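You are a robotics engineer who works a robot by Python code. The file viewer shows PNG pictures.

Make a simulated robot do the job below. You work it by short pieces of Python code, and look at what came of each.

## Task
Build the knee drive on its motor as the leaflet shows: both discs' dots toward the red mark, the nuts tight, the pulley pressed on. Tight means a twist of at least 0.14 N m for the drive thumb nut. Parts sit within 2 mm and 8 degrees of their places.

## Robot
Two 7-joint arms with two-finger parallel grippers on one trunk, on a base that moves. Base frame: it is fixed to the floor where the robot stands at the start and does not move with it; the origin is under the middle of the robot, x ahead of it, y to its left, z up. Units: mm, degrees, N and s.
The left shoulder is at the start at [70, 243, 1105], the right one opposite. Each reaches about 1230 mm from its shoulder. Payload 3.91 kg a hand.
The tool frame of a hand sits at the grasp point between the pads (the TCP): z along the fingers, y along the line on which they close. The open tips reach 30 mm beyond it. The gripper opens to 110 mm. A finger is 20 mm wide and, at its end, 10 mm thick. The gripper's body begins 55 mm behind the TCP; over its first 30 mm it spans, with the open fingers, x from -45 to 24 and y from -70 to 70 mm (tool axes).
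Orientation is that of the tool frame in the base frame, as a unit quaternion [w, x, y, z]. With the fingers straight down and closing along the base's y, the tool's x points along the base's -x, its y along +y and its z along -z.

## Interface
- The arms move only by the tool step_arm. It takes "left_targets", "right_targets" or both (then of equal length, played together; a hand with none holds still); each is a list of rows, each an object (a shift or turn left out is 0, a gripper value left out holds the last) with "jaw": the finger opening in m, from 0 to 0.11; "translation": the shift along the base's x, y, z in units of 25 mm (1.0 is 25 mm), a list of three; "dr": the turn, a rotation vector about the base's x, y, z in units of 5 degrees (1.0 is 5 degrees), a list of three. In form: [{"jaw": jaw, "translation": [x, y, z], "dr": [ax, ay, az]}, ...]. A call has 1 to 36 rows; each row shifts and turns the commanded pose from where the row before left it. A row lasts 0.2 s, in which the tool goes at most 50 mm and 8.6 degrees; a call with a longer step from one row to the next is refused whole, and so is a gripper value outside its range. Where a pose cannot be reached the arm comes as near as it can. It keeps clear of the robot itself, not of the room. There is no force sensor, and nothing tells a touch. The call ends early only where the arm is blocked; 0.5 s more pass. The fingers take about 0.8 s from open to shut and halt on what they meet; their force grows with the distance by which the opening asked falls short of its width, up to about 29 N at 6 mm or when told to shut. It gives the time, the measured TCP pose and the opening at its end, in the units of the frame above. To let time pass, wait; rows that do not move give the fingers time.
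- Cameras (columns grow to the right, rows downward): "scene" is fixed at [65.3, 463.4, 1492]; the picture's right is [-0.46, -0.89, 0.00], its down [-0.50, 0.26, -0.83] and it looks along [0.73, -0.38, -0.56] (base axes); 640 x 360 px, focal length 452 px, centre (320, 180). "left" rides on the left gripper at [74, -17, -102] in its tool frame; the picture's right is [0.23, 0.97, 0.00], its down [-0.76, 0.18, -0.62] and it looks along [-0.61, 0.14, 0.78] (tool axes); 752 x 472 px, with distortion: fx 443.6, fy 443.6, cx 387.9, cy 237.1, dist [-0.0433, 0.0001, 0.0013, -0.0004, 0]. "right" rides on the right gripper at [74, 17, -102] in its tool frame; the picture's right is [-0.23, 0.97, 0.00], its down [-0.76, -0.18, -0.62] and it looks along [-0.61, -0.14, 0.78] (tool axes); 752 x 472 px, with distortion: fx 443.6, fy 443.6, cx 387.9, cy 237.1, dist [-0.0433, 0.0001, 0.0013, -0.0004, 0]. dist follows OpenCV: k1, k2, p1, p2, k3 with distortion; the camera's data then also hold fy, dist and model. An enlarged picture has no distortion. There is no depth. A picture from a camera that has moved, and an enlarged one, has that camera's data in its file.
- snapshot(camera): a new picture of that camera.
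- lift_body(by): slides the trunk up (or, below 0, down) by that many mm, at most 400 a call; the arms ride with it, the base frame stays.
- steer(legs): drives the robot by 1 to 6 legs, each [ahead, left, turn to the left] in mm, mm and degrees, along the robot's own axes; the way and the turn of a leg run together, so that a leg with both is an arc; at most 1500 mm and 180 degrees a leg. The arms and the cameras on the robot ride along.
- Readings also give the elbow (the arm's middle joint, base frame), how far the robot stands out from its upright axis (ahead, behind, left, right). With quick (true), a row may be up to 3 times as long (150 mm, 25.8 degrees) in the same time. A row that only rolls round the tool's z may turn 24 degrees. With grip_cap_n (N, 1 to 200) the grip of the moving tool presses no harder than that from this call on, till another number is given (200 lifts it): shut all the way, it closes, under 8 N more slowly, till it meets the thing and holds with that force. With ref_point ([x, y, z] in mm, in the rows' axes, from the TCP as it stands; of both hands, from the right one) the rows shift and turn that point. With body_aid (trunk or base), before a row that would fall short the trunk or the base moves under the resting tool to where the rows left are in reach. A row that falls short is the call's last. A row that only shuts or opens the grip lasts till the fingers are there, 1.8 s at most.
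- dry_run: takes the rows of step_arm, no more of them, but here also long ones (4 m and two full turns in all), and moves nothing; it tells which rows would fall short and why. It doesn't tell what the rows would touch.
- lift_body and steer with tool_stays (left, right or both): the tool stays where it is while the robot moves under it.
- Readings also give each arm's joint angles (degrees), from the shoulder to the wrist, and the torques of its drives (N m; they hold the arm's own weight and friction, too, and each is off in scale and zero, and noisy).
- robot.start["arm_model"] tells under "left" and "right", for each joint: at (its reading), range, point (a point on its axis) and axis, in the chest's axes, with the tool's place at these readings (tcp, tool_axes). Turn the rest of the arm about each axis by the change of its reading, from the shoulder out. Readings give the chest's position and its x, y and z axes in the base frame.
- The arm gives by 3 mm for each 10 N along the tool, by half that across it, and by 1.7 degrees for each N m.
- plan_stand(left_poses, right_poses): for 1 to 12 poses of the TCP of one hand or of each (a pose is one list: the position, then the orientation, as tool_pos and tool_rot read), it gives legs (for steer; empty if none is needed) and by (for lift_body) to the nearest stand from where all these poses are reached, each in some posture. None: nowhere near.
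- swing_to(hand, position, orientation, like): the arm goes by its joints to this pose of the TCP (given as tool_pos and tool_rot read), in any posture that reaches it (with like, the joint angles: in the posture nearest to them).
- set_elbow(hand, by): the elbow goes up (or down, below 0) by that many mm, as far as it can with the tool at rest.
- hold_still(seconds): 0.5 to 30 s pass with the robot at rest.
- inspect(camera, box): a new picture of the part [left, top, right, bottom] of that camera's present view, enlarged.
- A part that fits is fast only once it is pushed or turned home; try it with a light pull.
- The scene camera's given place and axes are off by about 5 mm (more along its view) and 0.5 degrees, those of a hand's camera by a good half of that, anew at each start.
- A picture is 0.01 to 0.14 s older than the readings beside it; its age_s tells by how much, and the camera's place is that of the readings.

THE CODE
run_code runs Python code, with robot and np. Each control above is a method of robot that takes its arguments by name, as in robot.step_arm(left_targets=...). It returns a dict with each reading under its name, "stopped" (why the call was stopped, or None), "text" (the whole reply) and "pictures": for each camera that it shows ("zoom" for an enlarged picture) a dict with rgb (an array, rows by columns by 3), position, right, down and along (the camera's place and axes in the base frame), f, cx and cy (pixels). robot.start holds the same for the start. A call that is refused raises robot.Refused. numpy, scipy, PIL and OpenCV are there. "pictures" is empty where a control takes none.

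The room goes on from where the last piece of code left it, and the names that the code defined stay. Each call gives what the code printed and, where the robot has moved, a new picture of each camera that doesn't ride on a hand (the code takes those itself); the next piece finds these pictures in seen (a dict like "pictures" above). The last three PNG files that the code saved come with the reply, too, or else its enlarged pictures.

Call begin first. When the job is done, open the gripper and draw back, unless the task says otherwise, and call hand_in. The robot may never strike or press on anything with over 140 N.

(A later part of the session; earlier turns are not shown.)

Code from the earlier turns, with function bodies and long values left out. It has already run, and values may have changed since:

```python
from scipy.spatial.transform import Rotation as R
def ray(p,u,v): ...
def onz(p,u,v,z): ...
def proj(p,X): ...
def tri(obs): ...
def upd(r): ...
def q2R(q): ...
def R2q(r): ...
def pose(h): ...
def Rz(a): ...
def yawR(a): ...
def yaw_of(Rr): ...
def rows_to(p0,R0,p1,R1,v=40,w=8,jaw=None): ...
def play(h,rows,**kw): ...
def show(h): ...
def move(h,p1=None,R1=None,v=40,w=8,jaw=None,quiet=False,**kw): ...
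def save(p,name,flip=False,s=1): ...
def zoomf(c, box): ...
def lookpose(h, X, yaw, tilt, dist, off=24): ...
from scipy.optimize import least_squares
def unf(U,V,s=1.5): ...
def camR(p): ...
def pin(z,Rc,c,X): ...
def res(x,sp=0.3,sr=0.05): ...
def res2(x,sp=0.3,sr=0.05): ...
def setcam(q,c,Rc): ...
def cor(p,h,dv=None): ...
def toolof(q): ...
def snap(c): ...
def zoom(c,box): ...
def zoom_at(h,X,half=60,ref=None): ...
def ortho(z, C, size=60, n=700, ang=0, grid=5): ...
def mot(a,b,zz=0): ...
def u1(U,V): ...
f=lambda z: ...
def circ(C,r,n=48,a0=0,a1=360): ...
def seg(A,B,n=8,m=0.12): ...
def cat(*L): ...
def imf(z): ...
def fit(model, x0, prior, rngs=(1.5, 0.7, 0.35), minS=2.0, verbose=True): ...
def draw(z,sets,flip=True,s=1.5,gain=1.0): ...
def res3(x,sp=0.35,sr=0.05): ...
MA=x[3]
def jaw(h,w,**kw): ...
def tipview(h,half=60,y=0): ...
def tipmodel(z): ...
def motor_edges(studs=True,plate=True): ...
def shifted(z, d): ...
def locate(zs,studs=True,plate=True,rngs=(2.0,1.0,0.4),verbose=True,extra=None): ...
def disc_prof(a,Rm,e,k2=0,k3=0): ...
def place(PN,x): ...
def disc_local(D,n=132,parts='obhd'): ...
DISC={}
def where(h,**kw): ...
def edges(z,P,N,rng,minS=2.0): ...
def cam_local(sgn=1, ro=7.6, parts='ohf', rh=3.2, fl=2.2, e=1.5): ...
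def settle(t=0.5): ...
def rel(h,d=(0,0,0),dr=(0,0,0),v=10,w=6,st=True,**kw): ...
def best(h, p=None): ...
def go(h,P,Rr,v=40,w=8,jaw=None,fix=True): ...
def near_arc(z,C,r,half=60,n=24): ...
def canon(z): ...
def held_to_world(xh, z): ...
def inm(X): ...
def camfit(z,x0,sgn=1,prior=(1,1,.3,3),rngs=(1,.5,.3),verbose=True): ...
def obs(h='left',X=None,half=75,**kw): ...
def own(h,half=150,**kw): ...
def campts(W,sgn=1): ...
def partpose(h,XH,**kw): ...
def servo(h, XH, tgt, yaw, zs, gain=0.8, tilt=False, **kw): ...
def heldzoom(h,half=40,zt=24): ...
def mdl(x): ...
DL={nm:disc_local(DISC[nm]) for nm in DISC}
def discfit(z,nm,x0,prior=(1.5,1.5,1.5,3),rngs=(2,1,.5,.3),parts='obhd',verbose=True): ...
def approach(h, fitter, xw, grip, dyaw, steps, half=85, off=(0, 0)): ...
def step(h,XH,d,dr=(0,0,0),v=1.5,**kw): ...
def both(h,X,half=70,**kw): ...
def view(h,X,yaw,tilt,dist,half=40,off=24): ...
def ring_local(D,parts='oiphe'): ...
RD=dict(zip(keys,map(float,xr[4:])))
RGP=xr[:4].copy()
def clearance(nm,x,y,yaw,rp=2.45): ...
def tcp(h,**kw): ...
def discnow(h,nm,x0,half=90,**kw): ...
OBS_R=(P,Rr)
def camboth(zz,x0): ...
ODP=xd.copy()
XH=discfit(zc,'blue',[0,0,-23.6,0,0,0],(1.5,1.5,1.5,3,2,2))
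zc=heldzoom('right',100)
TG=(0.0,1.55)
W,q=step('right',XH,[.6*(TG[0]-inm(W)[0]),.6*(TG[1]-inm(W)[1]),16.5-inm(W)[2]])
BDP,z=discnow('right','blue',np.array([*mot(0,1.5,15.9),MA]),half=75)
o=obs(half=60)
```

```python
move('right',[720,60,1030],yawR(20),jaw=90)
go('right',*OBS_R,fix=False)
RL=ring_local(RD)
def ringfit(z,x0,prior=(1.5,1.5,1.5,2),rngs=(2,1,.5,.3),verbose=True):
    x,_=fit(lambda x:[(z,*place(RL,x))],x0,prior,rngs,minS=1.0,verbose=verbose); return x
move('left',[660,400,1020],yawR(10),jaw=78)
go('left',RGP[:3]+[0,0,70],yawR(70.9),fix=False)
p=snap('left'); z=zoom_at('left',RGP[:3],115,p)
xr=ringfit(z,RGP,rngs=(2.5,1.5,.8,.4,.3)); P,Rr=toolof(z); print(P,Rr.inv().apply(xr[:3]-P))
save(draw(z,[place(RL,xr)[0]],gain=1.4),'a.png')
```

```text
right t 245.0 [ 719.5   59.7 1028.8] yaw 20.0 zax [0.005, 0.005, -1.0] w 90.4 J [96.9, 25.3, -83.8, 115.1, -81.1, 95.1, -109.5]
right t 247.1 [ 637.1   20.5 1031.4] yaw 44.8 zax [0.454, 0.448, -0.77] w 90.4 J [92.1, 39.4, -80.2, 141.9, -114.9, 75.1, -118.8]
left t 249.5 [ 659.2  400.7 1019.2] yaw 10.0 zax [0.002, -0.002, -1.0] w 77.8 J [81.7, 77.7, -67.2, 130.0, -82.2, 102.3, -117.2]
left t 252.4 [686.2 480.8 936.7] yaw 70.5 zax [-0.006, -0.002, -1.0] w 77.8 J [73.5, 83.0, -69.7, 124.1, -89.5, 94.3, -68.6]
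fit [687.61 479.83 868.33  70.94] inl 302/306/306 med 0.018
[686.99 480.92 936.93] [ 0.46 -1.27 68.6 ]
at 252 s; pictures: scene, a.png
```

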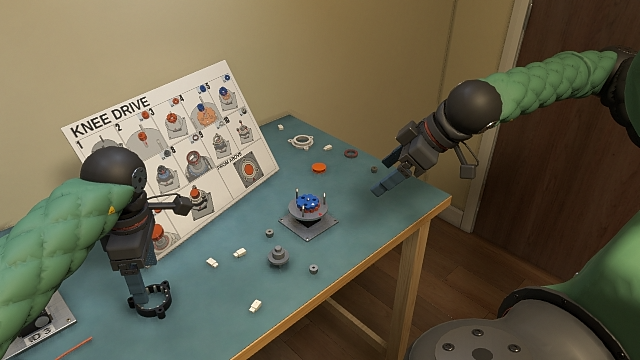

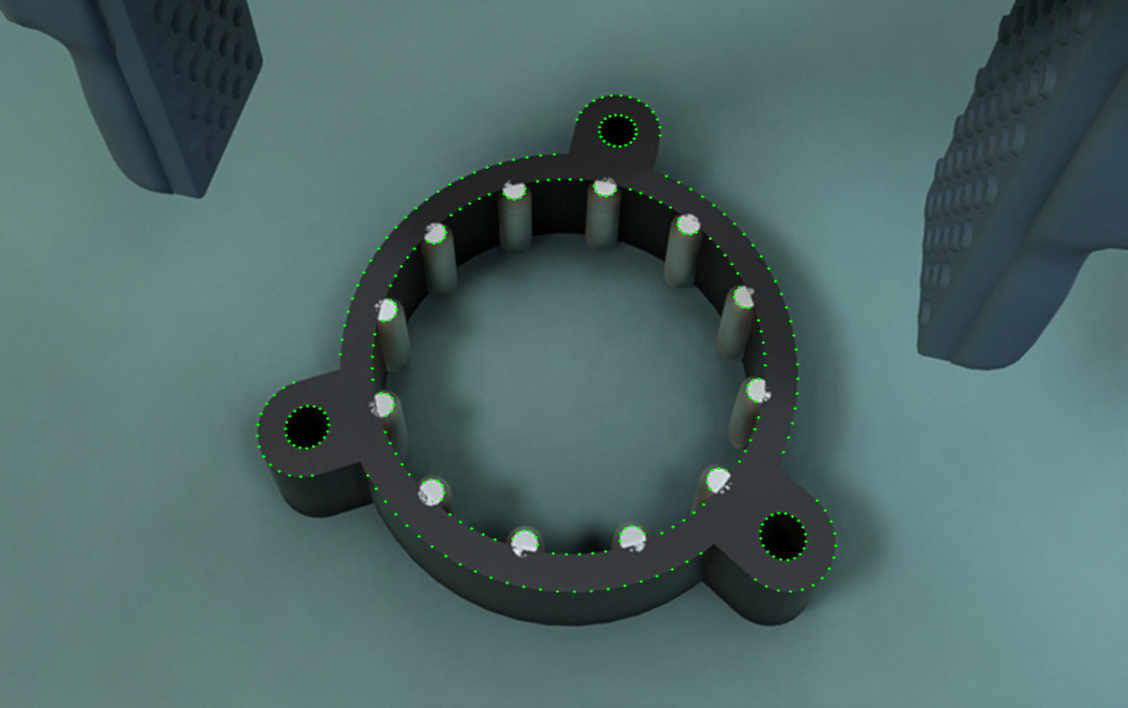

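```python
xr,z=approach('left',lambda z,x:ringfit(z,x,verbose=False),xr,16.5,0,[18,4,0,None],half=135,off=(3.5,0))
jaw('left',0,grip_cap_n=22); settle()
rel('left',(0,0,30),v=10)
zc=heldzoom('left',150,17)
XH=ringfit(zc,[-3.5,0,-16.5,0,0,0],(1.5,1.5,1.5,3,2,2)); save(draw(zc,[place(RL,XH)[0]],gain=1.4),'b.png')
```

```text
in tool [ 0.47 -1.27 68.64] yaw 0.305669970250122
  in tool [ 3.7   2.41 34.74] yaw -0.1882122702618858
  in tool [ 5.03 -0.44 21.  ] yaw 0.14911496858603357
  in tool [ 2.7   0.07 17.07] yaw 0.1538570246463138
left width 61.3
fit [ -3.17  -0.01 -16.54   0.18  -0.14  -0.08] inl 286/301/306 med 0.028
at 260 s; pictures: scene, b.png
```

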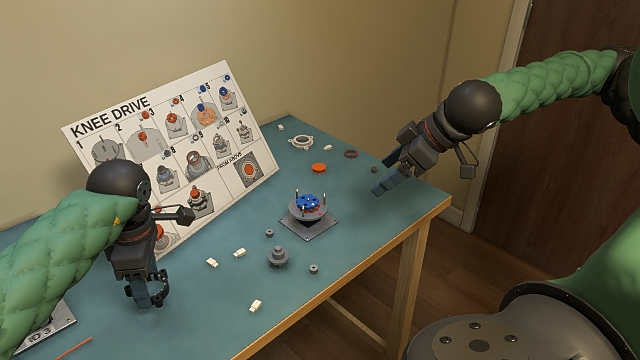

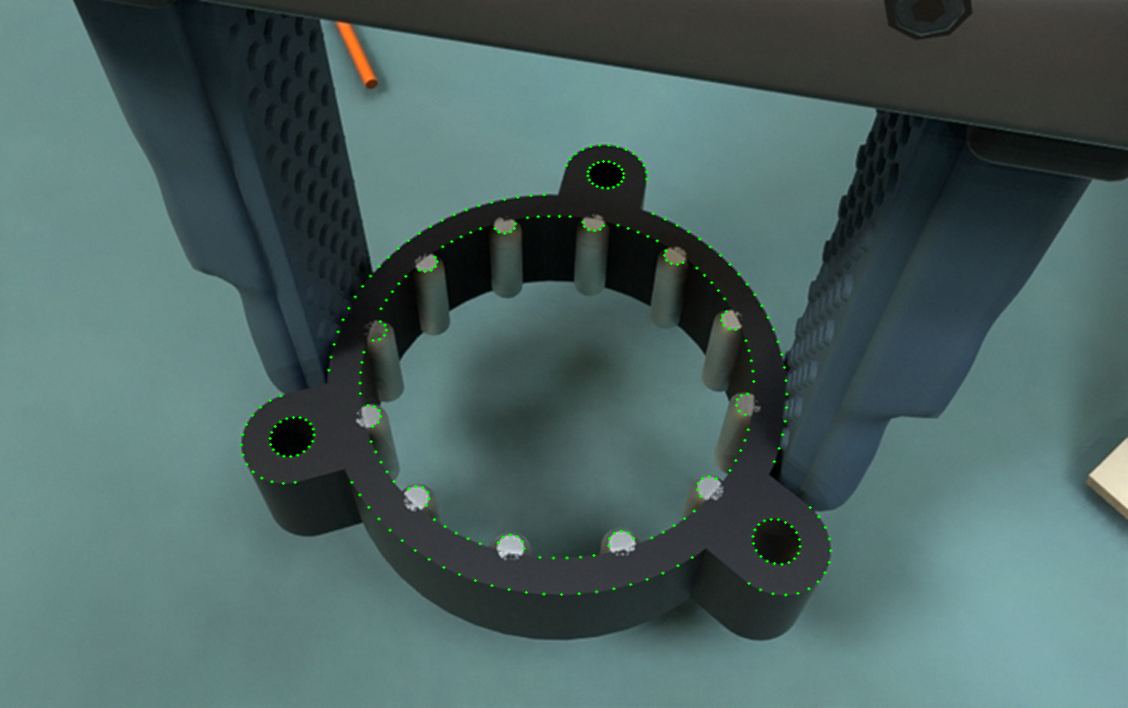

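```python
yw=MA-XH[3]
T=mot(0,0,30+17+12)-Rz(yw).apply(XH[:3])
move('left',[680,440,T[2]+20],yawR(60))
go('left',T+[0,0,5],yawR(yw),fix=False)
EX=place(DL['blue'],BDP)
W,q=servo('left',XH,(0.1,0.1),0,[58,53],tilt=True,extra=EX,rngs=(3,1.5,.8,.4))
o=obs('right',X=mot(0,0,20),half=70,extra=EX)
def ringpts(W): 
    Wb=W.copy(); Wb[2]-=17
    return np.vstack([place(RL,W)[0],place(ring_local(RD,'oe'),Wb)[0]])
save(draw(q,[motor_edges()[0],place(RL,W)[0],EX[0]]),'b.png'); save(draw(o,[motor_edges()[0],ringpts(W)],gain=1.3),'c.png')
```

```text
left t 260.7 [678.4 440.3 989.8] yaw 60.4 zax [-0.0, -0.007, -1.0] w 60.9 J [74.9, 79.9, -63.8, 126.5, -85.3, 100.1, -73.2]
left t 264.1 [771.  134.8 974.6] yaw 16.6 zax [0.0, -0.002, -1.0] w 60.9 J [81.4, 43.8, -72.7, 118.8, -90.5, 102.7, -89.5]
at [ 1.96  0.6  63.7 ] yaw err -0.11 tilt [-0.29 -0.05]
at [-0.47 -0.4  57.61] yaw err -0.13 tilt [-0.24 -0.11]
at [-0.24  0.46 53.65] yaw err -0.14 tilt [ 0.25 -0.33]
fit [-1.11 -0.75  0.71  0.07  0.08 -0.06] inl 256/340/436 med 0.057
at 267 s; pictures: scene, b.png, c.png
```

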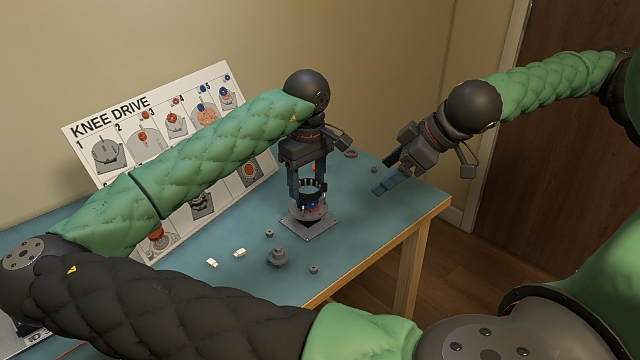

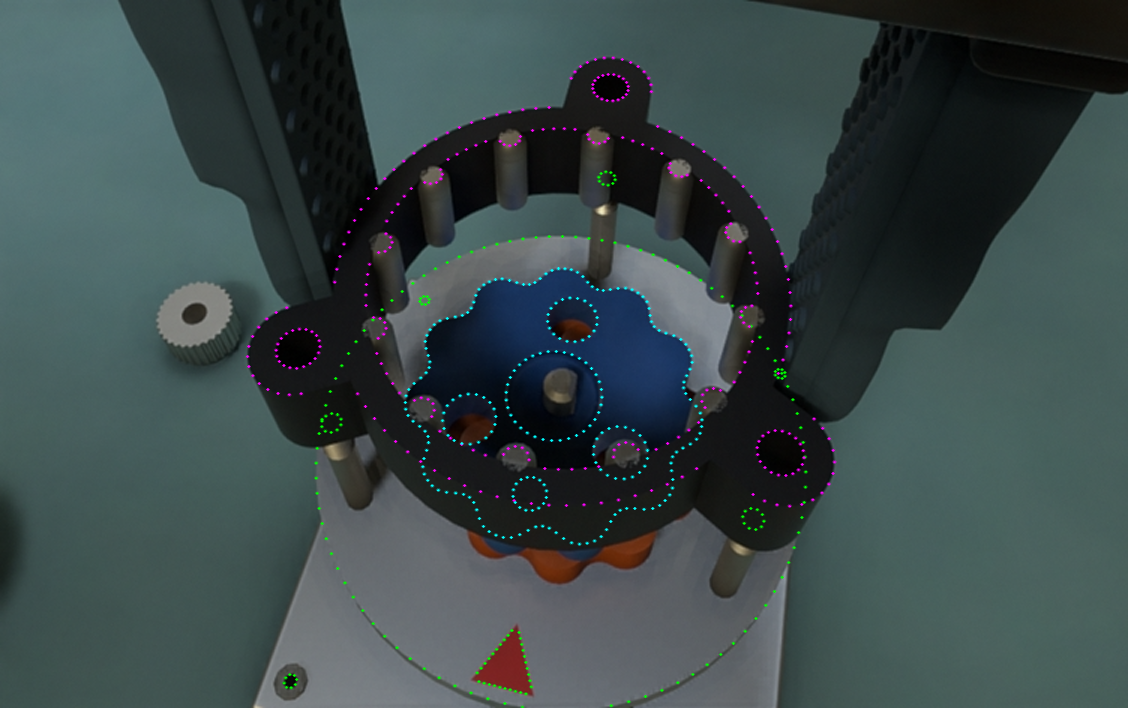

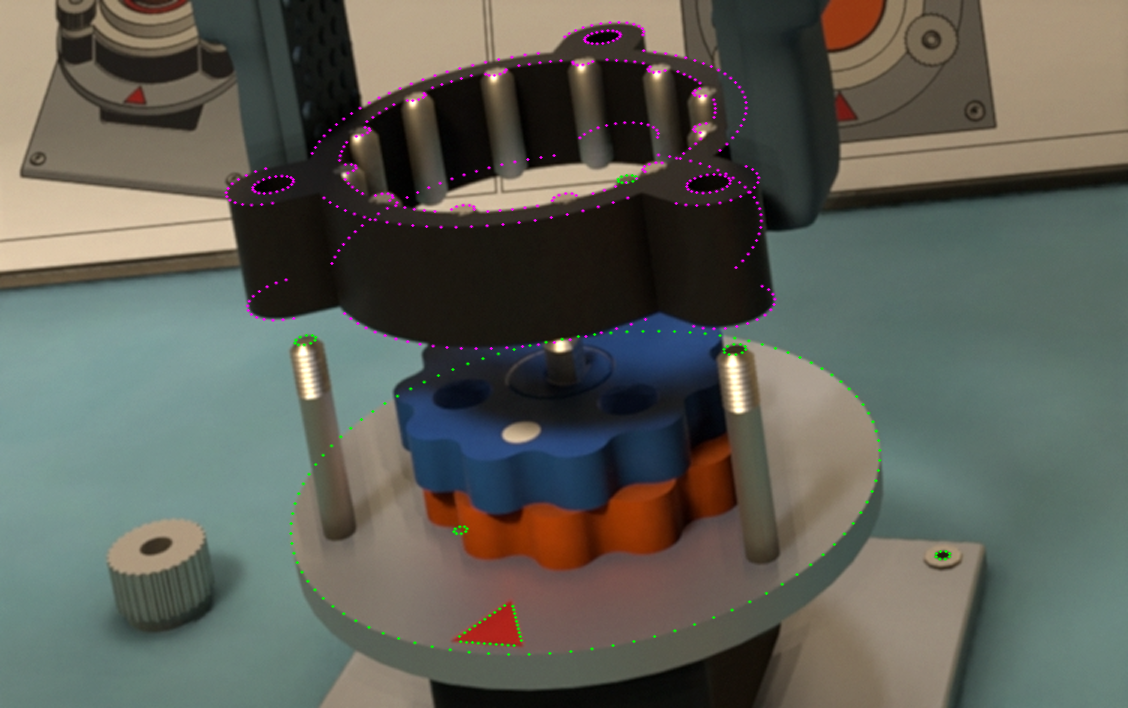

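```python
def stepto(h,XH,tg,zz,g=.6,yaw=None,**kw):
    global W,q
    m=inm(W); dr=(0,0,0)
    if yaw is not None:
        e=(yaw-(W[3]-MA)+180)%360-180
        if abs(e)>.15: dr=(0,0,.8*e)
    W,q=step(h,XH,np.round([g*(tg[0]-m[0]),g*(tg[1]-m[1]),zz-m[2]],2),dr,**kw)
stepto('left',XH,(.1,.1),50.5,extra=EX)
stepto('left',XH,(.1,.1),48,extra=EX)
stepto('left',XH,(.1,.1),44,extra=EX)
zc=heldzoom('left',150,17); X2=ringfit(zc,XH,(1.5,1.5,1.5,3,2,2))
o=obs('right',X=mot(0,0,20),half=70); save(draw(o,[motor_edges()[0],ringpts(W)],gain=1.3),'c.png')
```

```text
step [ 0.2  -0.21 -3.15] -> [ 0.21 -0.19 49.82] yaw 0.11 tilt [ 0.22 -0.27]
step [-0.07  0.17 -1.82] -> [-0.02 -0.03 48.09] yaw 0.12 tilt [ 0.25 -0.29]
step [ 0.07  0.08 -4.09] -> [-0.17 -0.07 44.12] yaw 0.13 tilt [ 0.19 -0.28]
fit [ -3.17   0.   -16.55   0.16  -0.19  -0.09] inl 257/299/306 med 0.030
fit [-1.08 -0.55  0.32  0.03  0.1  -0.04] inl 98/113/192 med 0.027
at 271 s; pictures: scene, c.png
```

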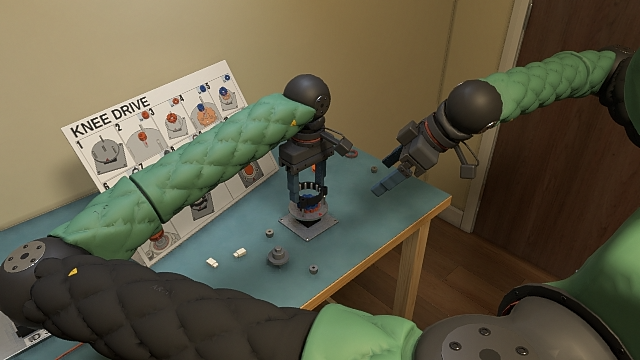

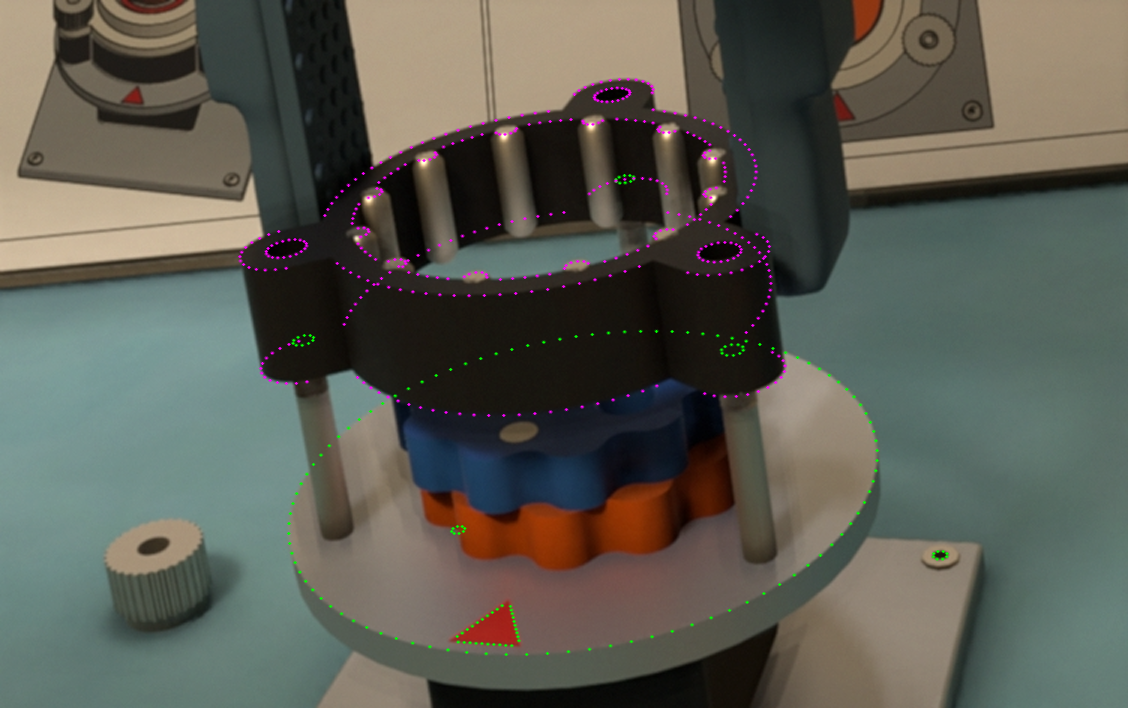

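```python
for zz in [38,34.5,30.5]:
    stepto('left',XH,(.2,.1),zz,extra=EX)
zc=heldzoom('left',150,17); X2=ringfit(zc,XH,(1.5,1.5,1.5,3,2,2))
save(draw(q,[motor_edges()[0],place(RL,W)[0],EX[0]]),'b.png')
```

```text
step [ 0.22  0.1  -6.12] -> [-0.14  0.4  37.67] yaw 0.14 tilt [ 0.25 -0.33]
step [ 0.2  -0.18 -3.17] -> [ 0.01  0.03 34.81] yaw 0.12 tilt [ 0.24 -0.34]
step [ 0.11  0.04 -4.31] -> [ 0.4   0.16 30.57] yaw 0.09 tilt [ 0.19 -0.2 ]
fit [ -3.18  -0.   -16.55   0.16  -0.23  -0.08] inl 260/304/306 med 0.034
at 276 s; pictures: scene, b.png
```

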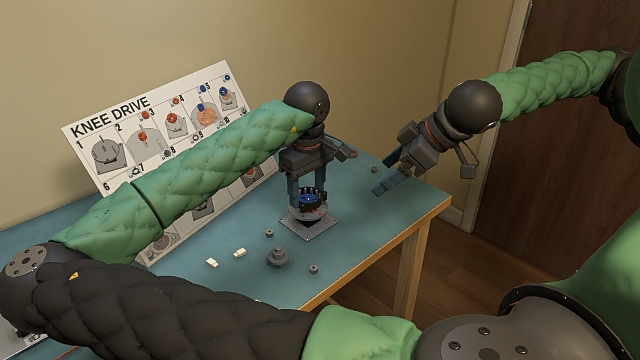

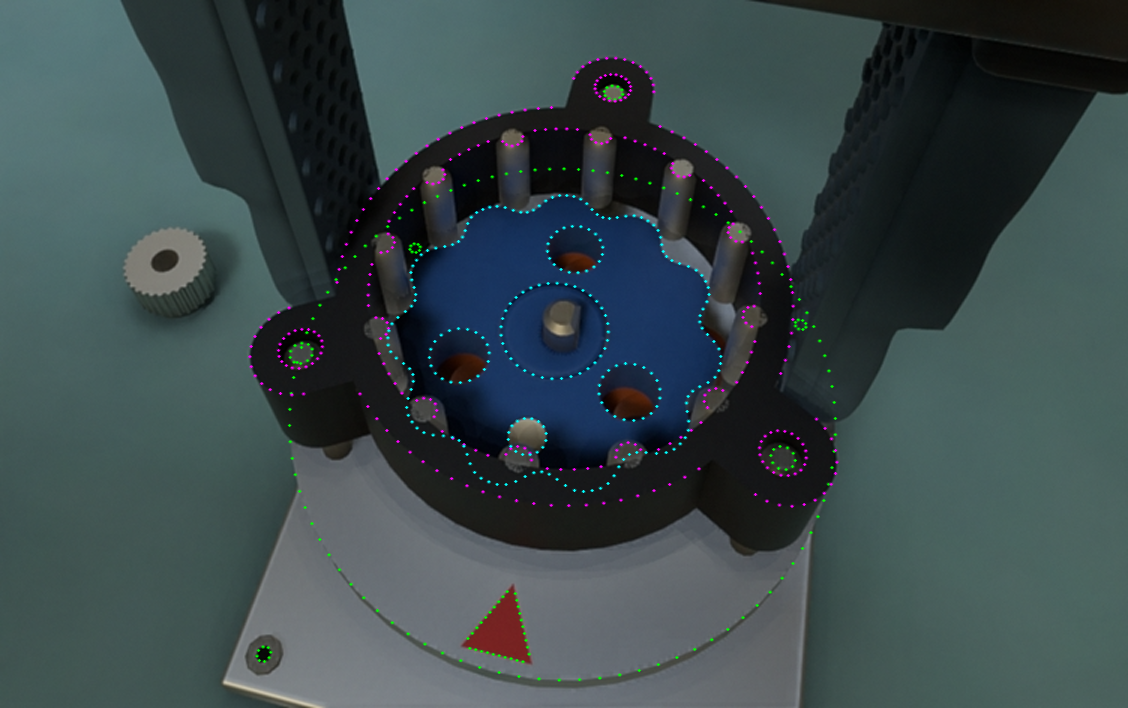

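```python
for zz in [26.5,22.5]:
    stepto('left',XH,(.1,.15),zz)
zc=heldzoom('left',150,17); X2=ringfit(zc,XH,(1.5,1.5,1.5,3,2,2))
if abs(inm(W)[2]-22.5)<1 and abs(X2[2]-XH[2])<.3:
    stepto('left',XH,(0,0),18.5)
    stepto('left',XH,(0,0),15.5)
    zc=heldzoom('left',150,17); X2=ringfit(zc,XH,(1.5,1.5,1.5,3,2,2))
o=obs('right',X=mot(0,0,20),half=70); save(draw(o,[motor_edges()[0],ringpts(W)],gain=1.3),'c.png')
```

```text
step [-0.18 -0.01 -4.07] -> [ 0.12  0.19 26.23] yaw -0.02 tilt [ 0.15 -0.11]
step [-0.01 -0.03 -3.73] -> [ 0.33 -0.43 22.24] yaw -0.08 tilt [ 0.1  -0.01]
fit [ -3.17  -0.   -16.55   0.16  -0.18  -0.06] inl 227/292/306 med 0.037
step [-0.2   0.26 -3.74] -> [-0.35 -0.15 18.44] yaw -0.06 tilt [ 0.11 -0.05]
step [ 0.21  0.09 -2.94] -> [-0.25  0.44 16.94] yaw -0.05 tilt [ 0.04 -0.07]
fit [ -3.17  -0.01 -16.58   0.16  -0.16  -0.09] inl 240/295/306 med 0.038
fit [-0.9  -0.95  0.42  0.01  0.08 -0.08] inl 98/123/192 med 0.043
at 281 s; pictures: scene, c.png
```

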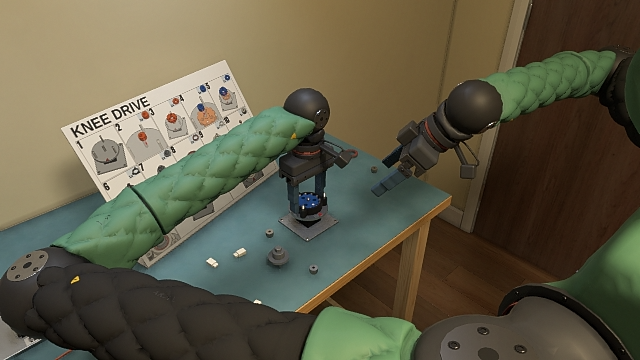

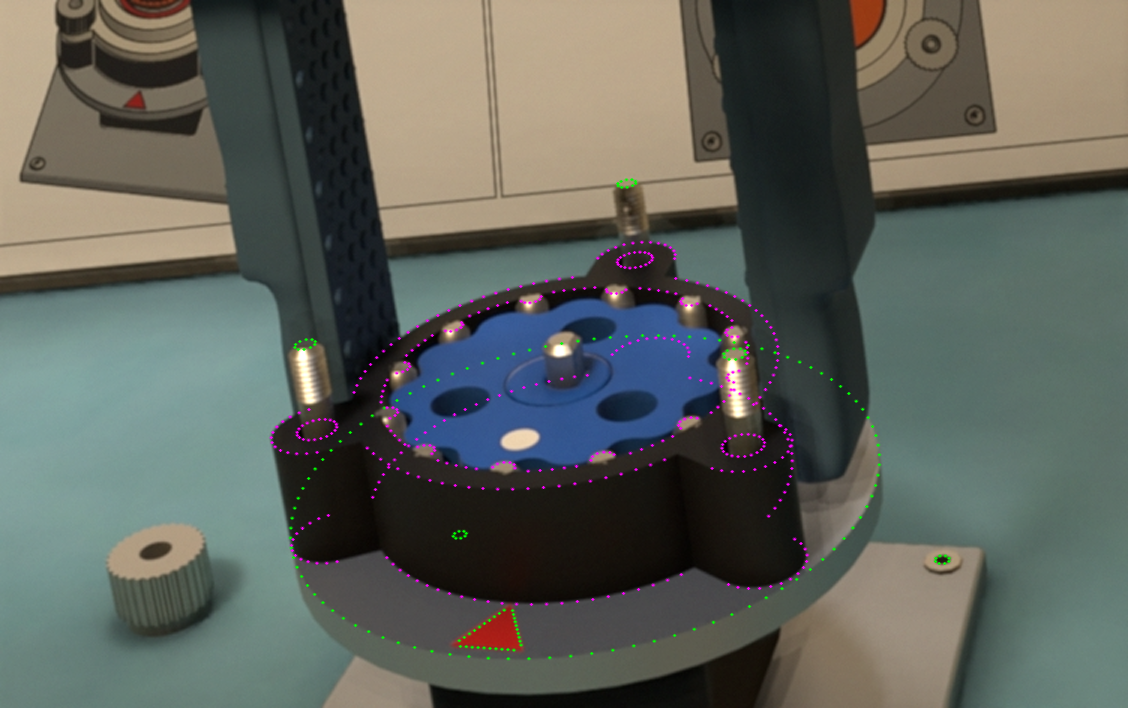

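```python
rel('left',(0,0,1.0)); jaw('left',70); rel('left',(0,0,55),v=8)
zs=both('left',mot(0,0,17),115)
RGM=ringfit(zs[1],[*mot(0,0,17),MA]); print('ring',inm(RGM),RGM[3]-MA)
BDP=discfit(zs[1],'blue',BDP[:4],(1,1,.15,2),rngs=(1,.5,.3)); print('blue',inm(BDP),BDP[3]-MA)
save(draw(zs[1],[place(RL,RGM)[0],place(DL['blue'],BDP)[0]]),'a.png')
OU=np.array([690,238,875.])
move('left',[740,200,1010],yawR(10),jaw=90)
pu1,zu1=view('left',OU,0,20,215,75); save(zu1,'b.png',True,1.5)
pu2,zu2=view('left',OU,0,-15,215,75); save(zu2,'c.png',True,1.5)
```

```text
left width 70.3
fit [-0.31  0.15 -1.27  0.02  0.04  0.14] inl 205/270/384 med 0.040
fit [766.02 132.07 911.66  16.77] inl 252/297/306 med 0.033
ring [-0.43  0.4  17.09] 0.001304554181842832
fit [765.87 133.24 910.65  17.27] inl 233/244/244 med 0.025
blue [-0.23  1.56 16.07] 0.4930876480837618
left t 285.9 [ 738.7  199.6 1010.8] yaw 10.3 zax [0.002, -0.002, -1.0] w 89.8 J [86.4, 51.9, -73.0, 123.1, -84.6, 103.0, -98.3]
left t 287.4 [713.1 232.5 967. ] yaw -0.3 zax [-0.341, 0.007, -0.94] w 89.8 J [84.5, 54.4, -78.3, 119.3, -71.2, 106.2, -111.9]
left t 289.3 [654.4 236.3 964.2] yaw -0.3 zax [0.254, -0.006, -0.967] w 89.8 J [84.7, 63.5, -77.1, 140.7, -99.9, 93.2, -104.3]
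at 289 s; pictures: scene, a.png, b.png, c.png
```

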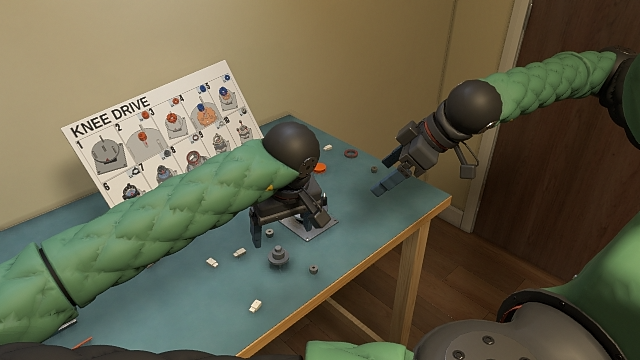

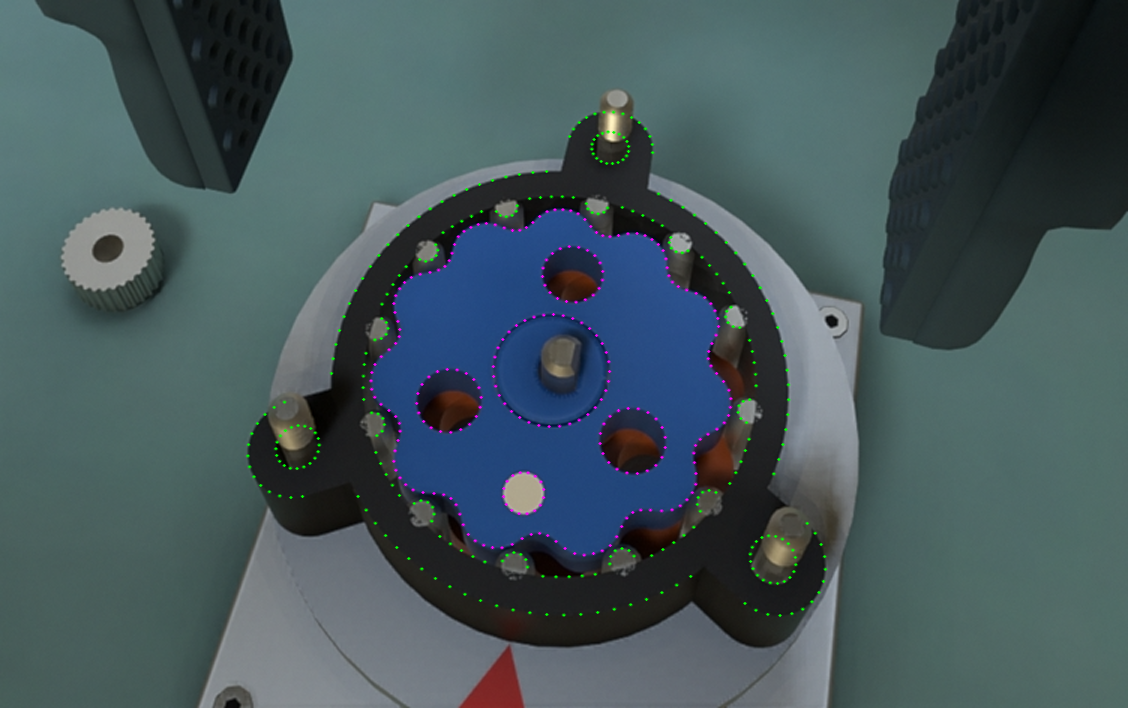

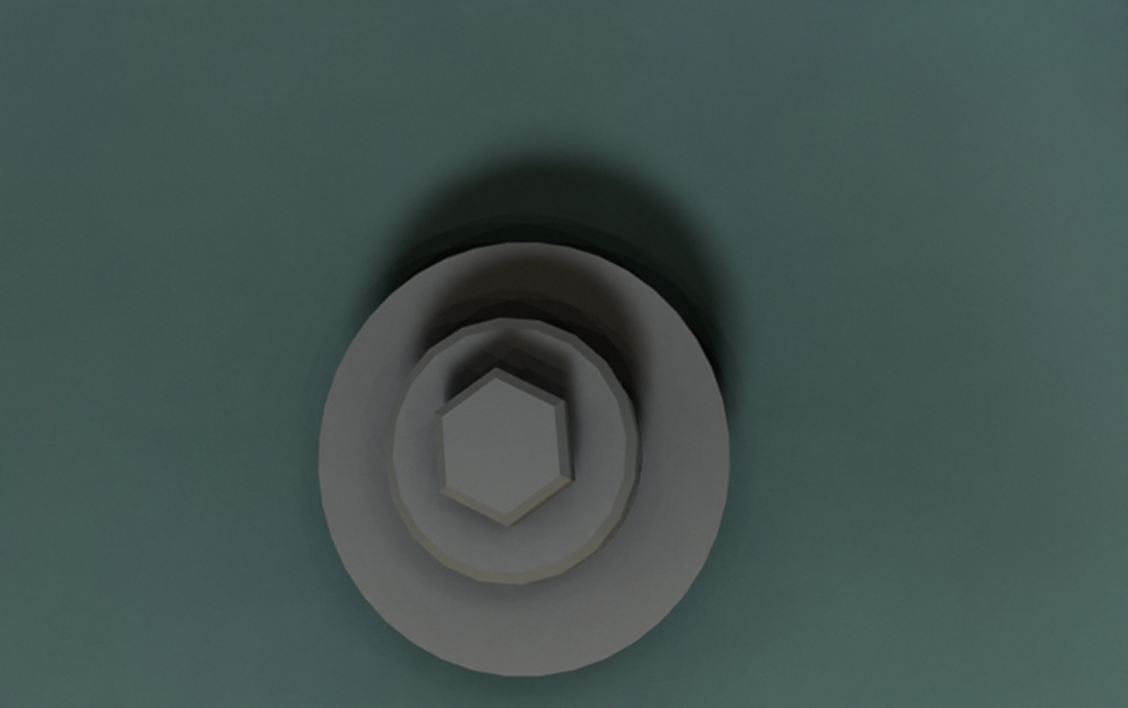

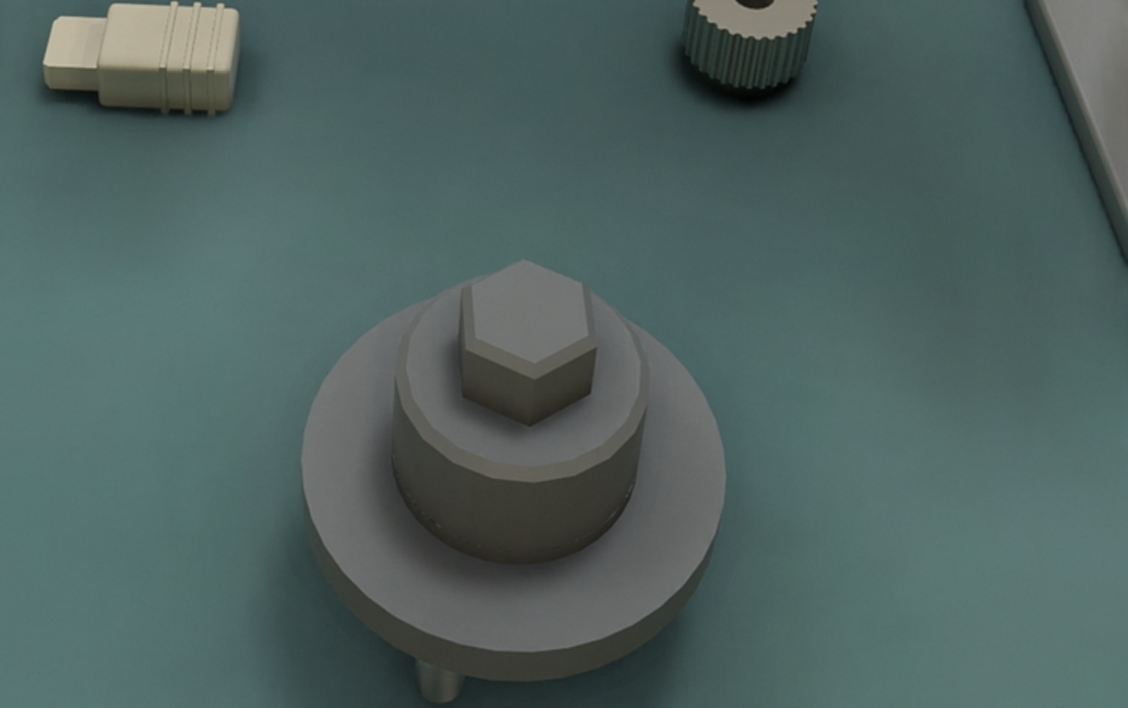

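```python
V=[]
for a,b in zip([(497,377),(555,406),(560,476),(507,512),(447,485),(442,416)],[(525,260),(582,283),(586,336),(532,363),(473,339),(470,288)]):
    X,e=tri([(zu1,*unf(*a)),(zu2,*unf(*b))]); V.append(X); print(X,e)
V=np.array(V); c=V.mean(0); print(c,np.linalg.norm(V-c,axis=1),np.degrees(np.arctan2((V-c)[:,1],(V-c)[:,0])))
def hexpts(C,r,a0,n=8):
    Vv=[np.asarray(C)+Rz(a0+60*k).apply([r,0,0]) for k in range(7)]
    return cat(*[seg(Vv[k],Vv[k+1],n) for k in range(6)])
UH=[]
for z in [zu1,zu2]:
    cc=onz(z,*proj(z,c)[0],c[2])
    x,_=fit(lambda x:[(z,*hexpts([x[0],x[1],c[2]],x[2],x[3]))],[c[0],c[1],6,-6],[1,1,1,3],(1,.5,.3),minS=.7); UH.append(x)
C2=np.array([UH[1][0],UH[1][1],c[2]])
# heights from the oblique view: points on the near side
z=zu2; d=(z['position']-C2)[:2]; d/=np.linalg.norm(d)
def rz_from(z,C,far,near):
    # radius and depth of a circle about the axis from its far and near picture points
    def f(x): 
        P,_=circ(C-[0,0,x[1]],x[0],720); uv=proj(z,P)
        return [np.linalg.norm(uv-np.array(unf(*pt)),axis=1).min() for pt in far+near]
    return least_squares(f,[15,15],diff_step=1e-2).x
print('flange top',rz_from(zu2,C2,[(302,460),(726,472)],[(520,652),(400,622),(650,607)]))
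print('hub top',rz_from(zu2,C2,[(407,375),(640,378)],[(528,466)]))
go('left',*lookpose('left',[682,239,865],-50,-42,270),fix=False)
p=snap('left'); zu3=zoom_at('left',[682,239,868],55,p); save(zu3,'a.png',True,1.5)
```

```text
[685.21 241.97 892.58] [0.22, 0.22]
[683.79 236.18 892.78] [0.24, 0.24]
[677.91 234.56 892.71] [0.32, 0.32]
[673.88 238.69 892.43] [0.35, 0.35]
[675.01 244.49 892.5 ] [0.29, 0.29]
[680.8  246.24 892.3 ] [0.21, 0.21]
[679.43 240.35 892.55] [6.   6.04 5.99 5.8  6.06 6.05] [  15.6   -43.81 -104.71 -163.29  136.92   76.96]
fit [679.41 240.05   6.53  -2.37] inl 19/40/48 med 0.130
fit [679.65 240.59   6.05  15.17] inl 42/46/48 med 0.037
flange top [20.85 21.99]
hub top [11.06  8.18]
left t 290.8 [638.6 262.6 961.2] yaw -14.0 zax [0.358, -0.131, -0.924] w 89.8 J [81.9, 72.2, -75.6, 144.7, -104.2, 82.2, -120.7]
at 291 s; pictures: scene, a.png
```

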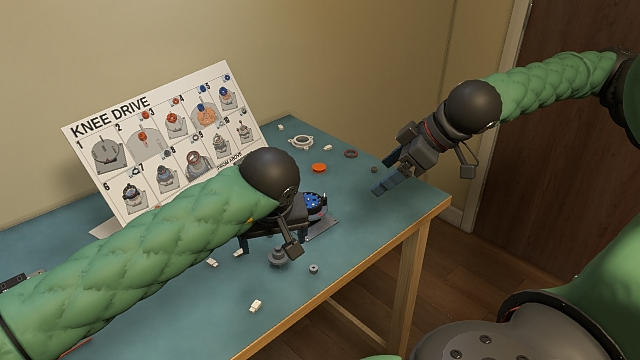

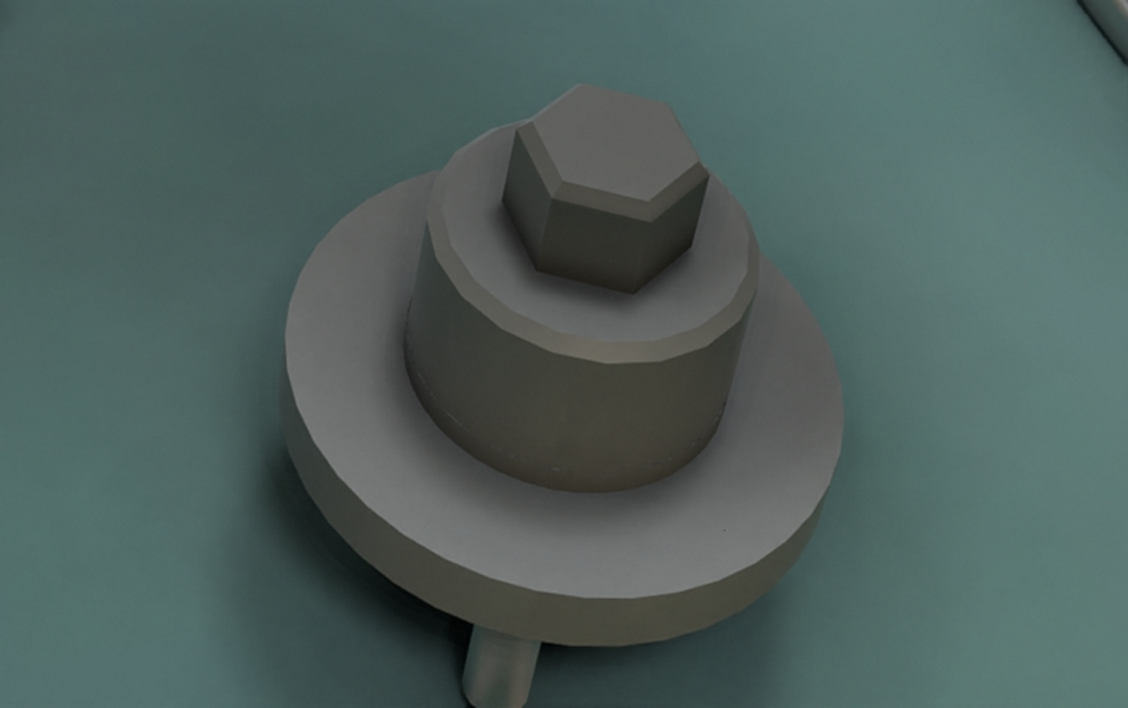

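```python
_move0=move
def move(h,p1=None,R1=None,v=40,w=8,jaw=None,quiet=False,**kw):
    p0,R0=pose(h)
    rows=rows_to(p0,R0,p0 if p1 is None else p1,R0 if R1 is None else R1,v,w)
    t=robot.dry_run(**{h+'_targets':rows[:36]})['text']
    if 'every row' not in t: raise RuntimeError(t)
    return _move0(h,p1,R1,v,w,jaw,quiet,**kw)
OD_=dict(rx=6.03,hub=11.1,dh=8,rf=21,df=22,tf=5,rH=12,cH=1)
def out_model(z,x,D=OD_,full=True):
    C=np.asarray(x[:3]); Rr=Rz(x[3])
    if len(x)>=6: Rr=R.from_rotvec(np.radians([x[4],x[5],0]))*Rr
    cl=Rr.inv().apply(z['position']-C); a=np.degrees(np.arctan2(cl[1],cl[0]))
    L=[hexpts([0,0,0],D['rx'],0),circ([0,0,-D['dh']],D['hub'],30,a-130,a+130),circ([0,0,-D['df']],D['rf'],50,a-135,a+135)]
    if full: L+=[circ([0,0,-D['df']-D['tf']],D['rf'],16,a-50,a+50),circ([0,0,-D['dh']-D['cH']],D['rH'],16,a-60,a+60)]
    P,N=cat(*L); return Rr.apply(P)+C,Rr.apply(N)
keys=list(OD_)
x0_=[679.65,240.59,892.55,15.3]
def mdl(x):
    D=dict(zip(keys,x[4:12])); return [(zu1,*out_model(zu1,[*(x[:3]+x[12:15]),x[3]],D,False)),(zu2,*out_model(zu2,x[:4],D)),(zu3,*out_model(zu3,[*(x[:3]+x[15:18]),x[3]],D))]
xo,_=fit(mdl,x0_+[OD_[k] for k in keys]+[-.3,-.5,0,0,0,0],[1,1,.5,2]+[.5]*8+[.6]*6,(1.2,.7,.4,.3),minS=.6)
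OD_.update(dict(zip(keys,map(float,xo[4:12])))); print(OD_)
OUP=xo[:4].copy(); mm=mdl(xo)
for z,off,pts in [(zu2,np.zeros(3),[(416,665),(466,675)]),(zu3,xo[15:18],[(468,650),(536,662)])]:
    C=OUP[:3]+off; o,d1=ray(z,*unf(*pts[0])); o,d2=ray(z,*unf(*pts[1]))
    n1=np.array([-d1[1],d1[0]]);n1/=np.linalg.norm(n1); n2=np.array([-d2[1],d2[0]]);n2/=np.linalg.norm(n2)
    f=lambda x:[n1@(C[:2]+14.5*np.array([np.cos(x[0]),np.sin(x[0])])-o[:2])+x[1], n2@(C[:2]+14.5*np.array([np.cos(x[0]),np.sin(x[0])])-o[:2])-x[1]]
    s=least_squares(f,[np.radians(140),2.5]); print('pin angle',np.degrees(s.x[0]),'r',s.x[1])
save(draw(zu2,[mm[1][1]],gain=1.4),'a.png'); save(draw(zu3,[mm[2][1]],gain=1.4),'b.png')
save(zoom_at('scene',OUP[:3]-[0,0,20],30),'c.png',s=1.5)
```

```text
fit [679.65 240.58 892.52  16.87   6.    11.08   7.99  20.9   21.94   4.97  12.08   0.99  -0.24  -0.46   0.69  -0.96  -1.05   0.15] inl 426/446/448 med 0.018
{'rx': 5.996898364252774, 'hub': 11.077829425843703, 'dh': 7.988446670194629, 'rf': 20.89958393941048, 'df': 21.93736900901736, 'tf': 4.974257900841722, 'rH': 12.076631490557677, 'cH': 0.9900931485201627}
pin angle 167.48158092832688 r 2.488909427065287
pin angle 166.80961350253668 r 2.4803336495992525
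at 291 s; pictures: a.png, b.png, c.png
```

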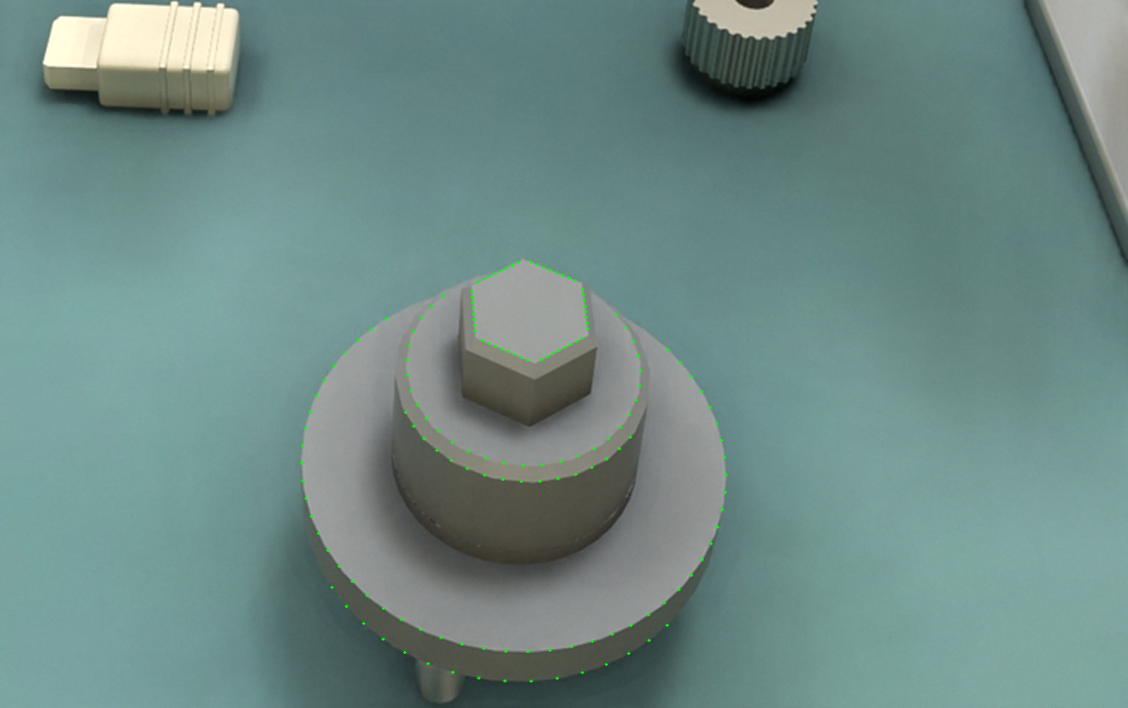

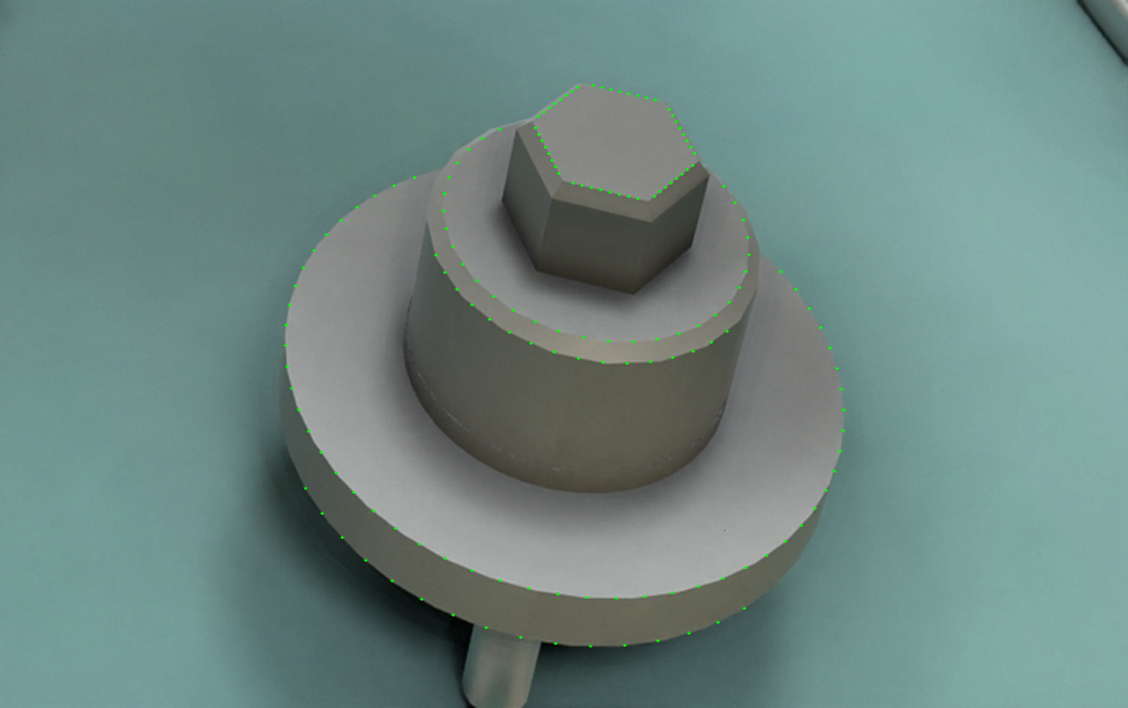

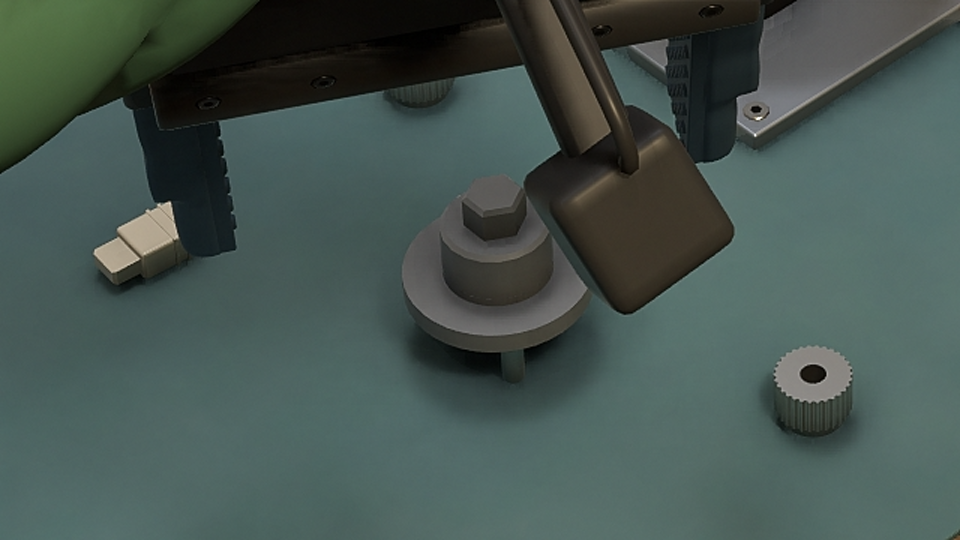

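```python
def outfit(z,x0,prior=(1.5,1.5,1.5,2),rngs=(2,1,.5,.3),verbose=True):
    x,_=fit(lambda x:[(z,*out_model(z,x))],x0,prior,rngs,minS=.6,verbose=verbose); return x
OUP[3]=16.9
move('left',[675,243,970],yawR(15),jaw=40)
go('left',OUP[:3]+[0,0,50],yawR(46.9),fix=False)
xo,z=approach('left',lambda z,x:outfit(z,x,verbose=False),OUP,9.7,30,[22,5,0,None],half=95)
save(draw(z,[out_model(z,xo)[0]],gain=1.4),'a.png')
jaw('left',0,grip_cap_n=20); settle()
rel('left',(0,0,30),v=10)
zc=heldzoom('left',95,22)
XH=outfit(zc,[0,0,-9.7,-30,0,0],(1.5,1.5,1.5,3,1,1)); save(draw(zc,[out_model(zc,XH)[0]],gain=1.4),'b.png')
```

```text
left t 292.2 [674.7 242.9 969.7] yaw 14.9 zax [-0.003, 0.006, -1.0] w 41.8 J [87.0, 60.8, -77.8, 132.1, -85.0, 98.3, -93.6]
left t 294.3 [679.1 239.2 940.6] yaw 46.7 zax [0.006, -0.004, -1.0] w 39.7 J [86.5, 60.9, -80.5, 132.0, -87.6, 95.5, -62.2]
  in tool [ 0.96  0.28 47.74] yaw 0.12150035750613597
  in tool [ 1.28  0.16 31.22] yaw -0.04997055708793141
  in tool [-0.49 -0.17 14.87] yaw -0.10749264207213827
  in tool [ 0.21 -0.05 10.94] yaw 0.0014442673529799777
left width 23.3
fit [  0.18  -0.11 -10.27 -29.84   0.15  -0.34] inl 122/147/160 med 0.027
at 302 s; pictures: scene, a.png, b.png
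```

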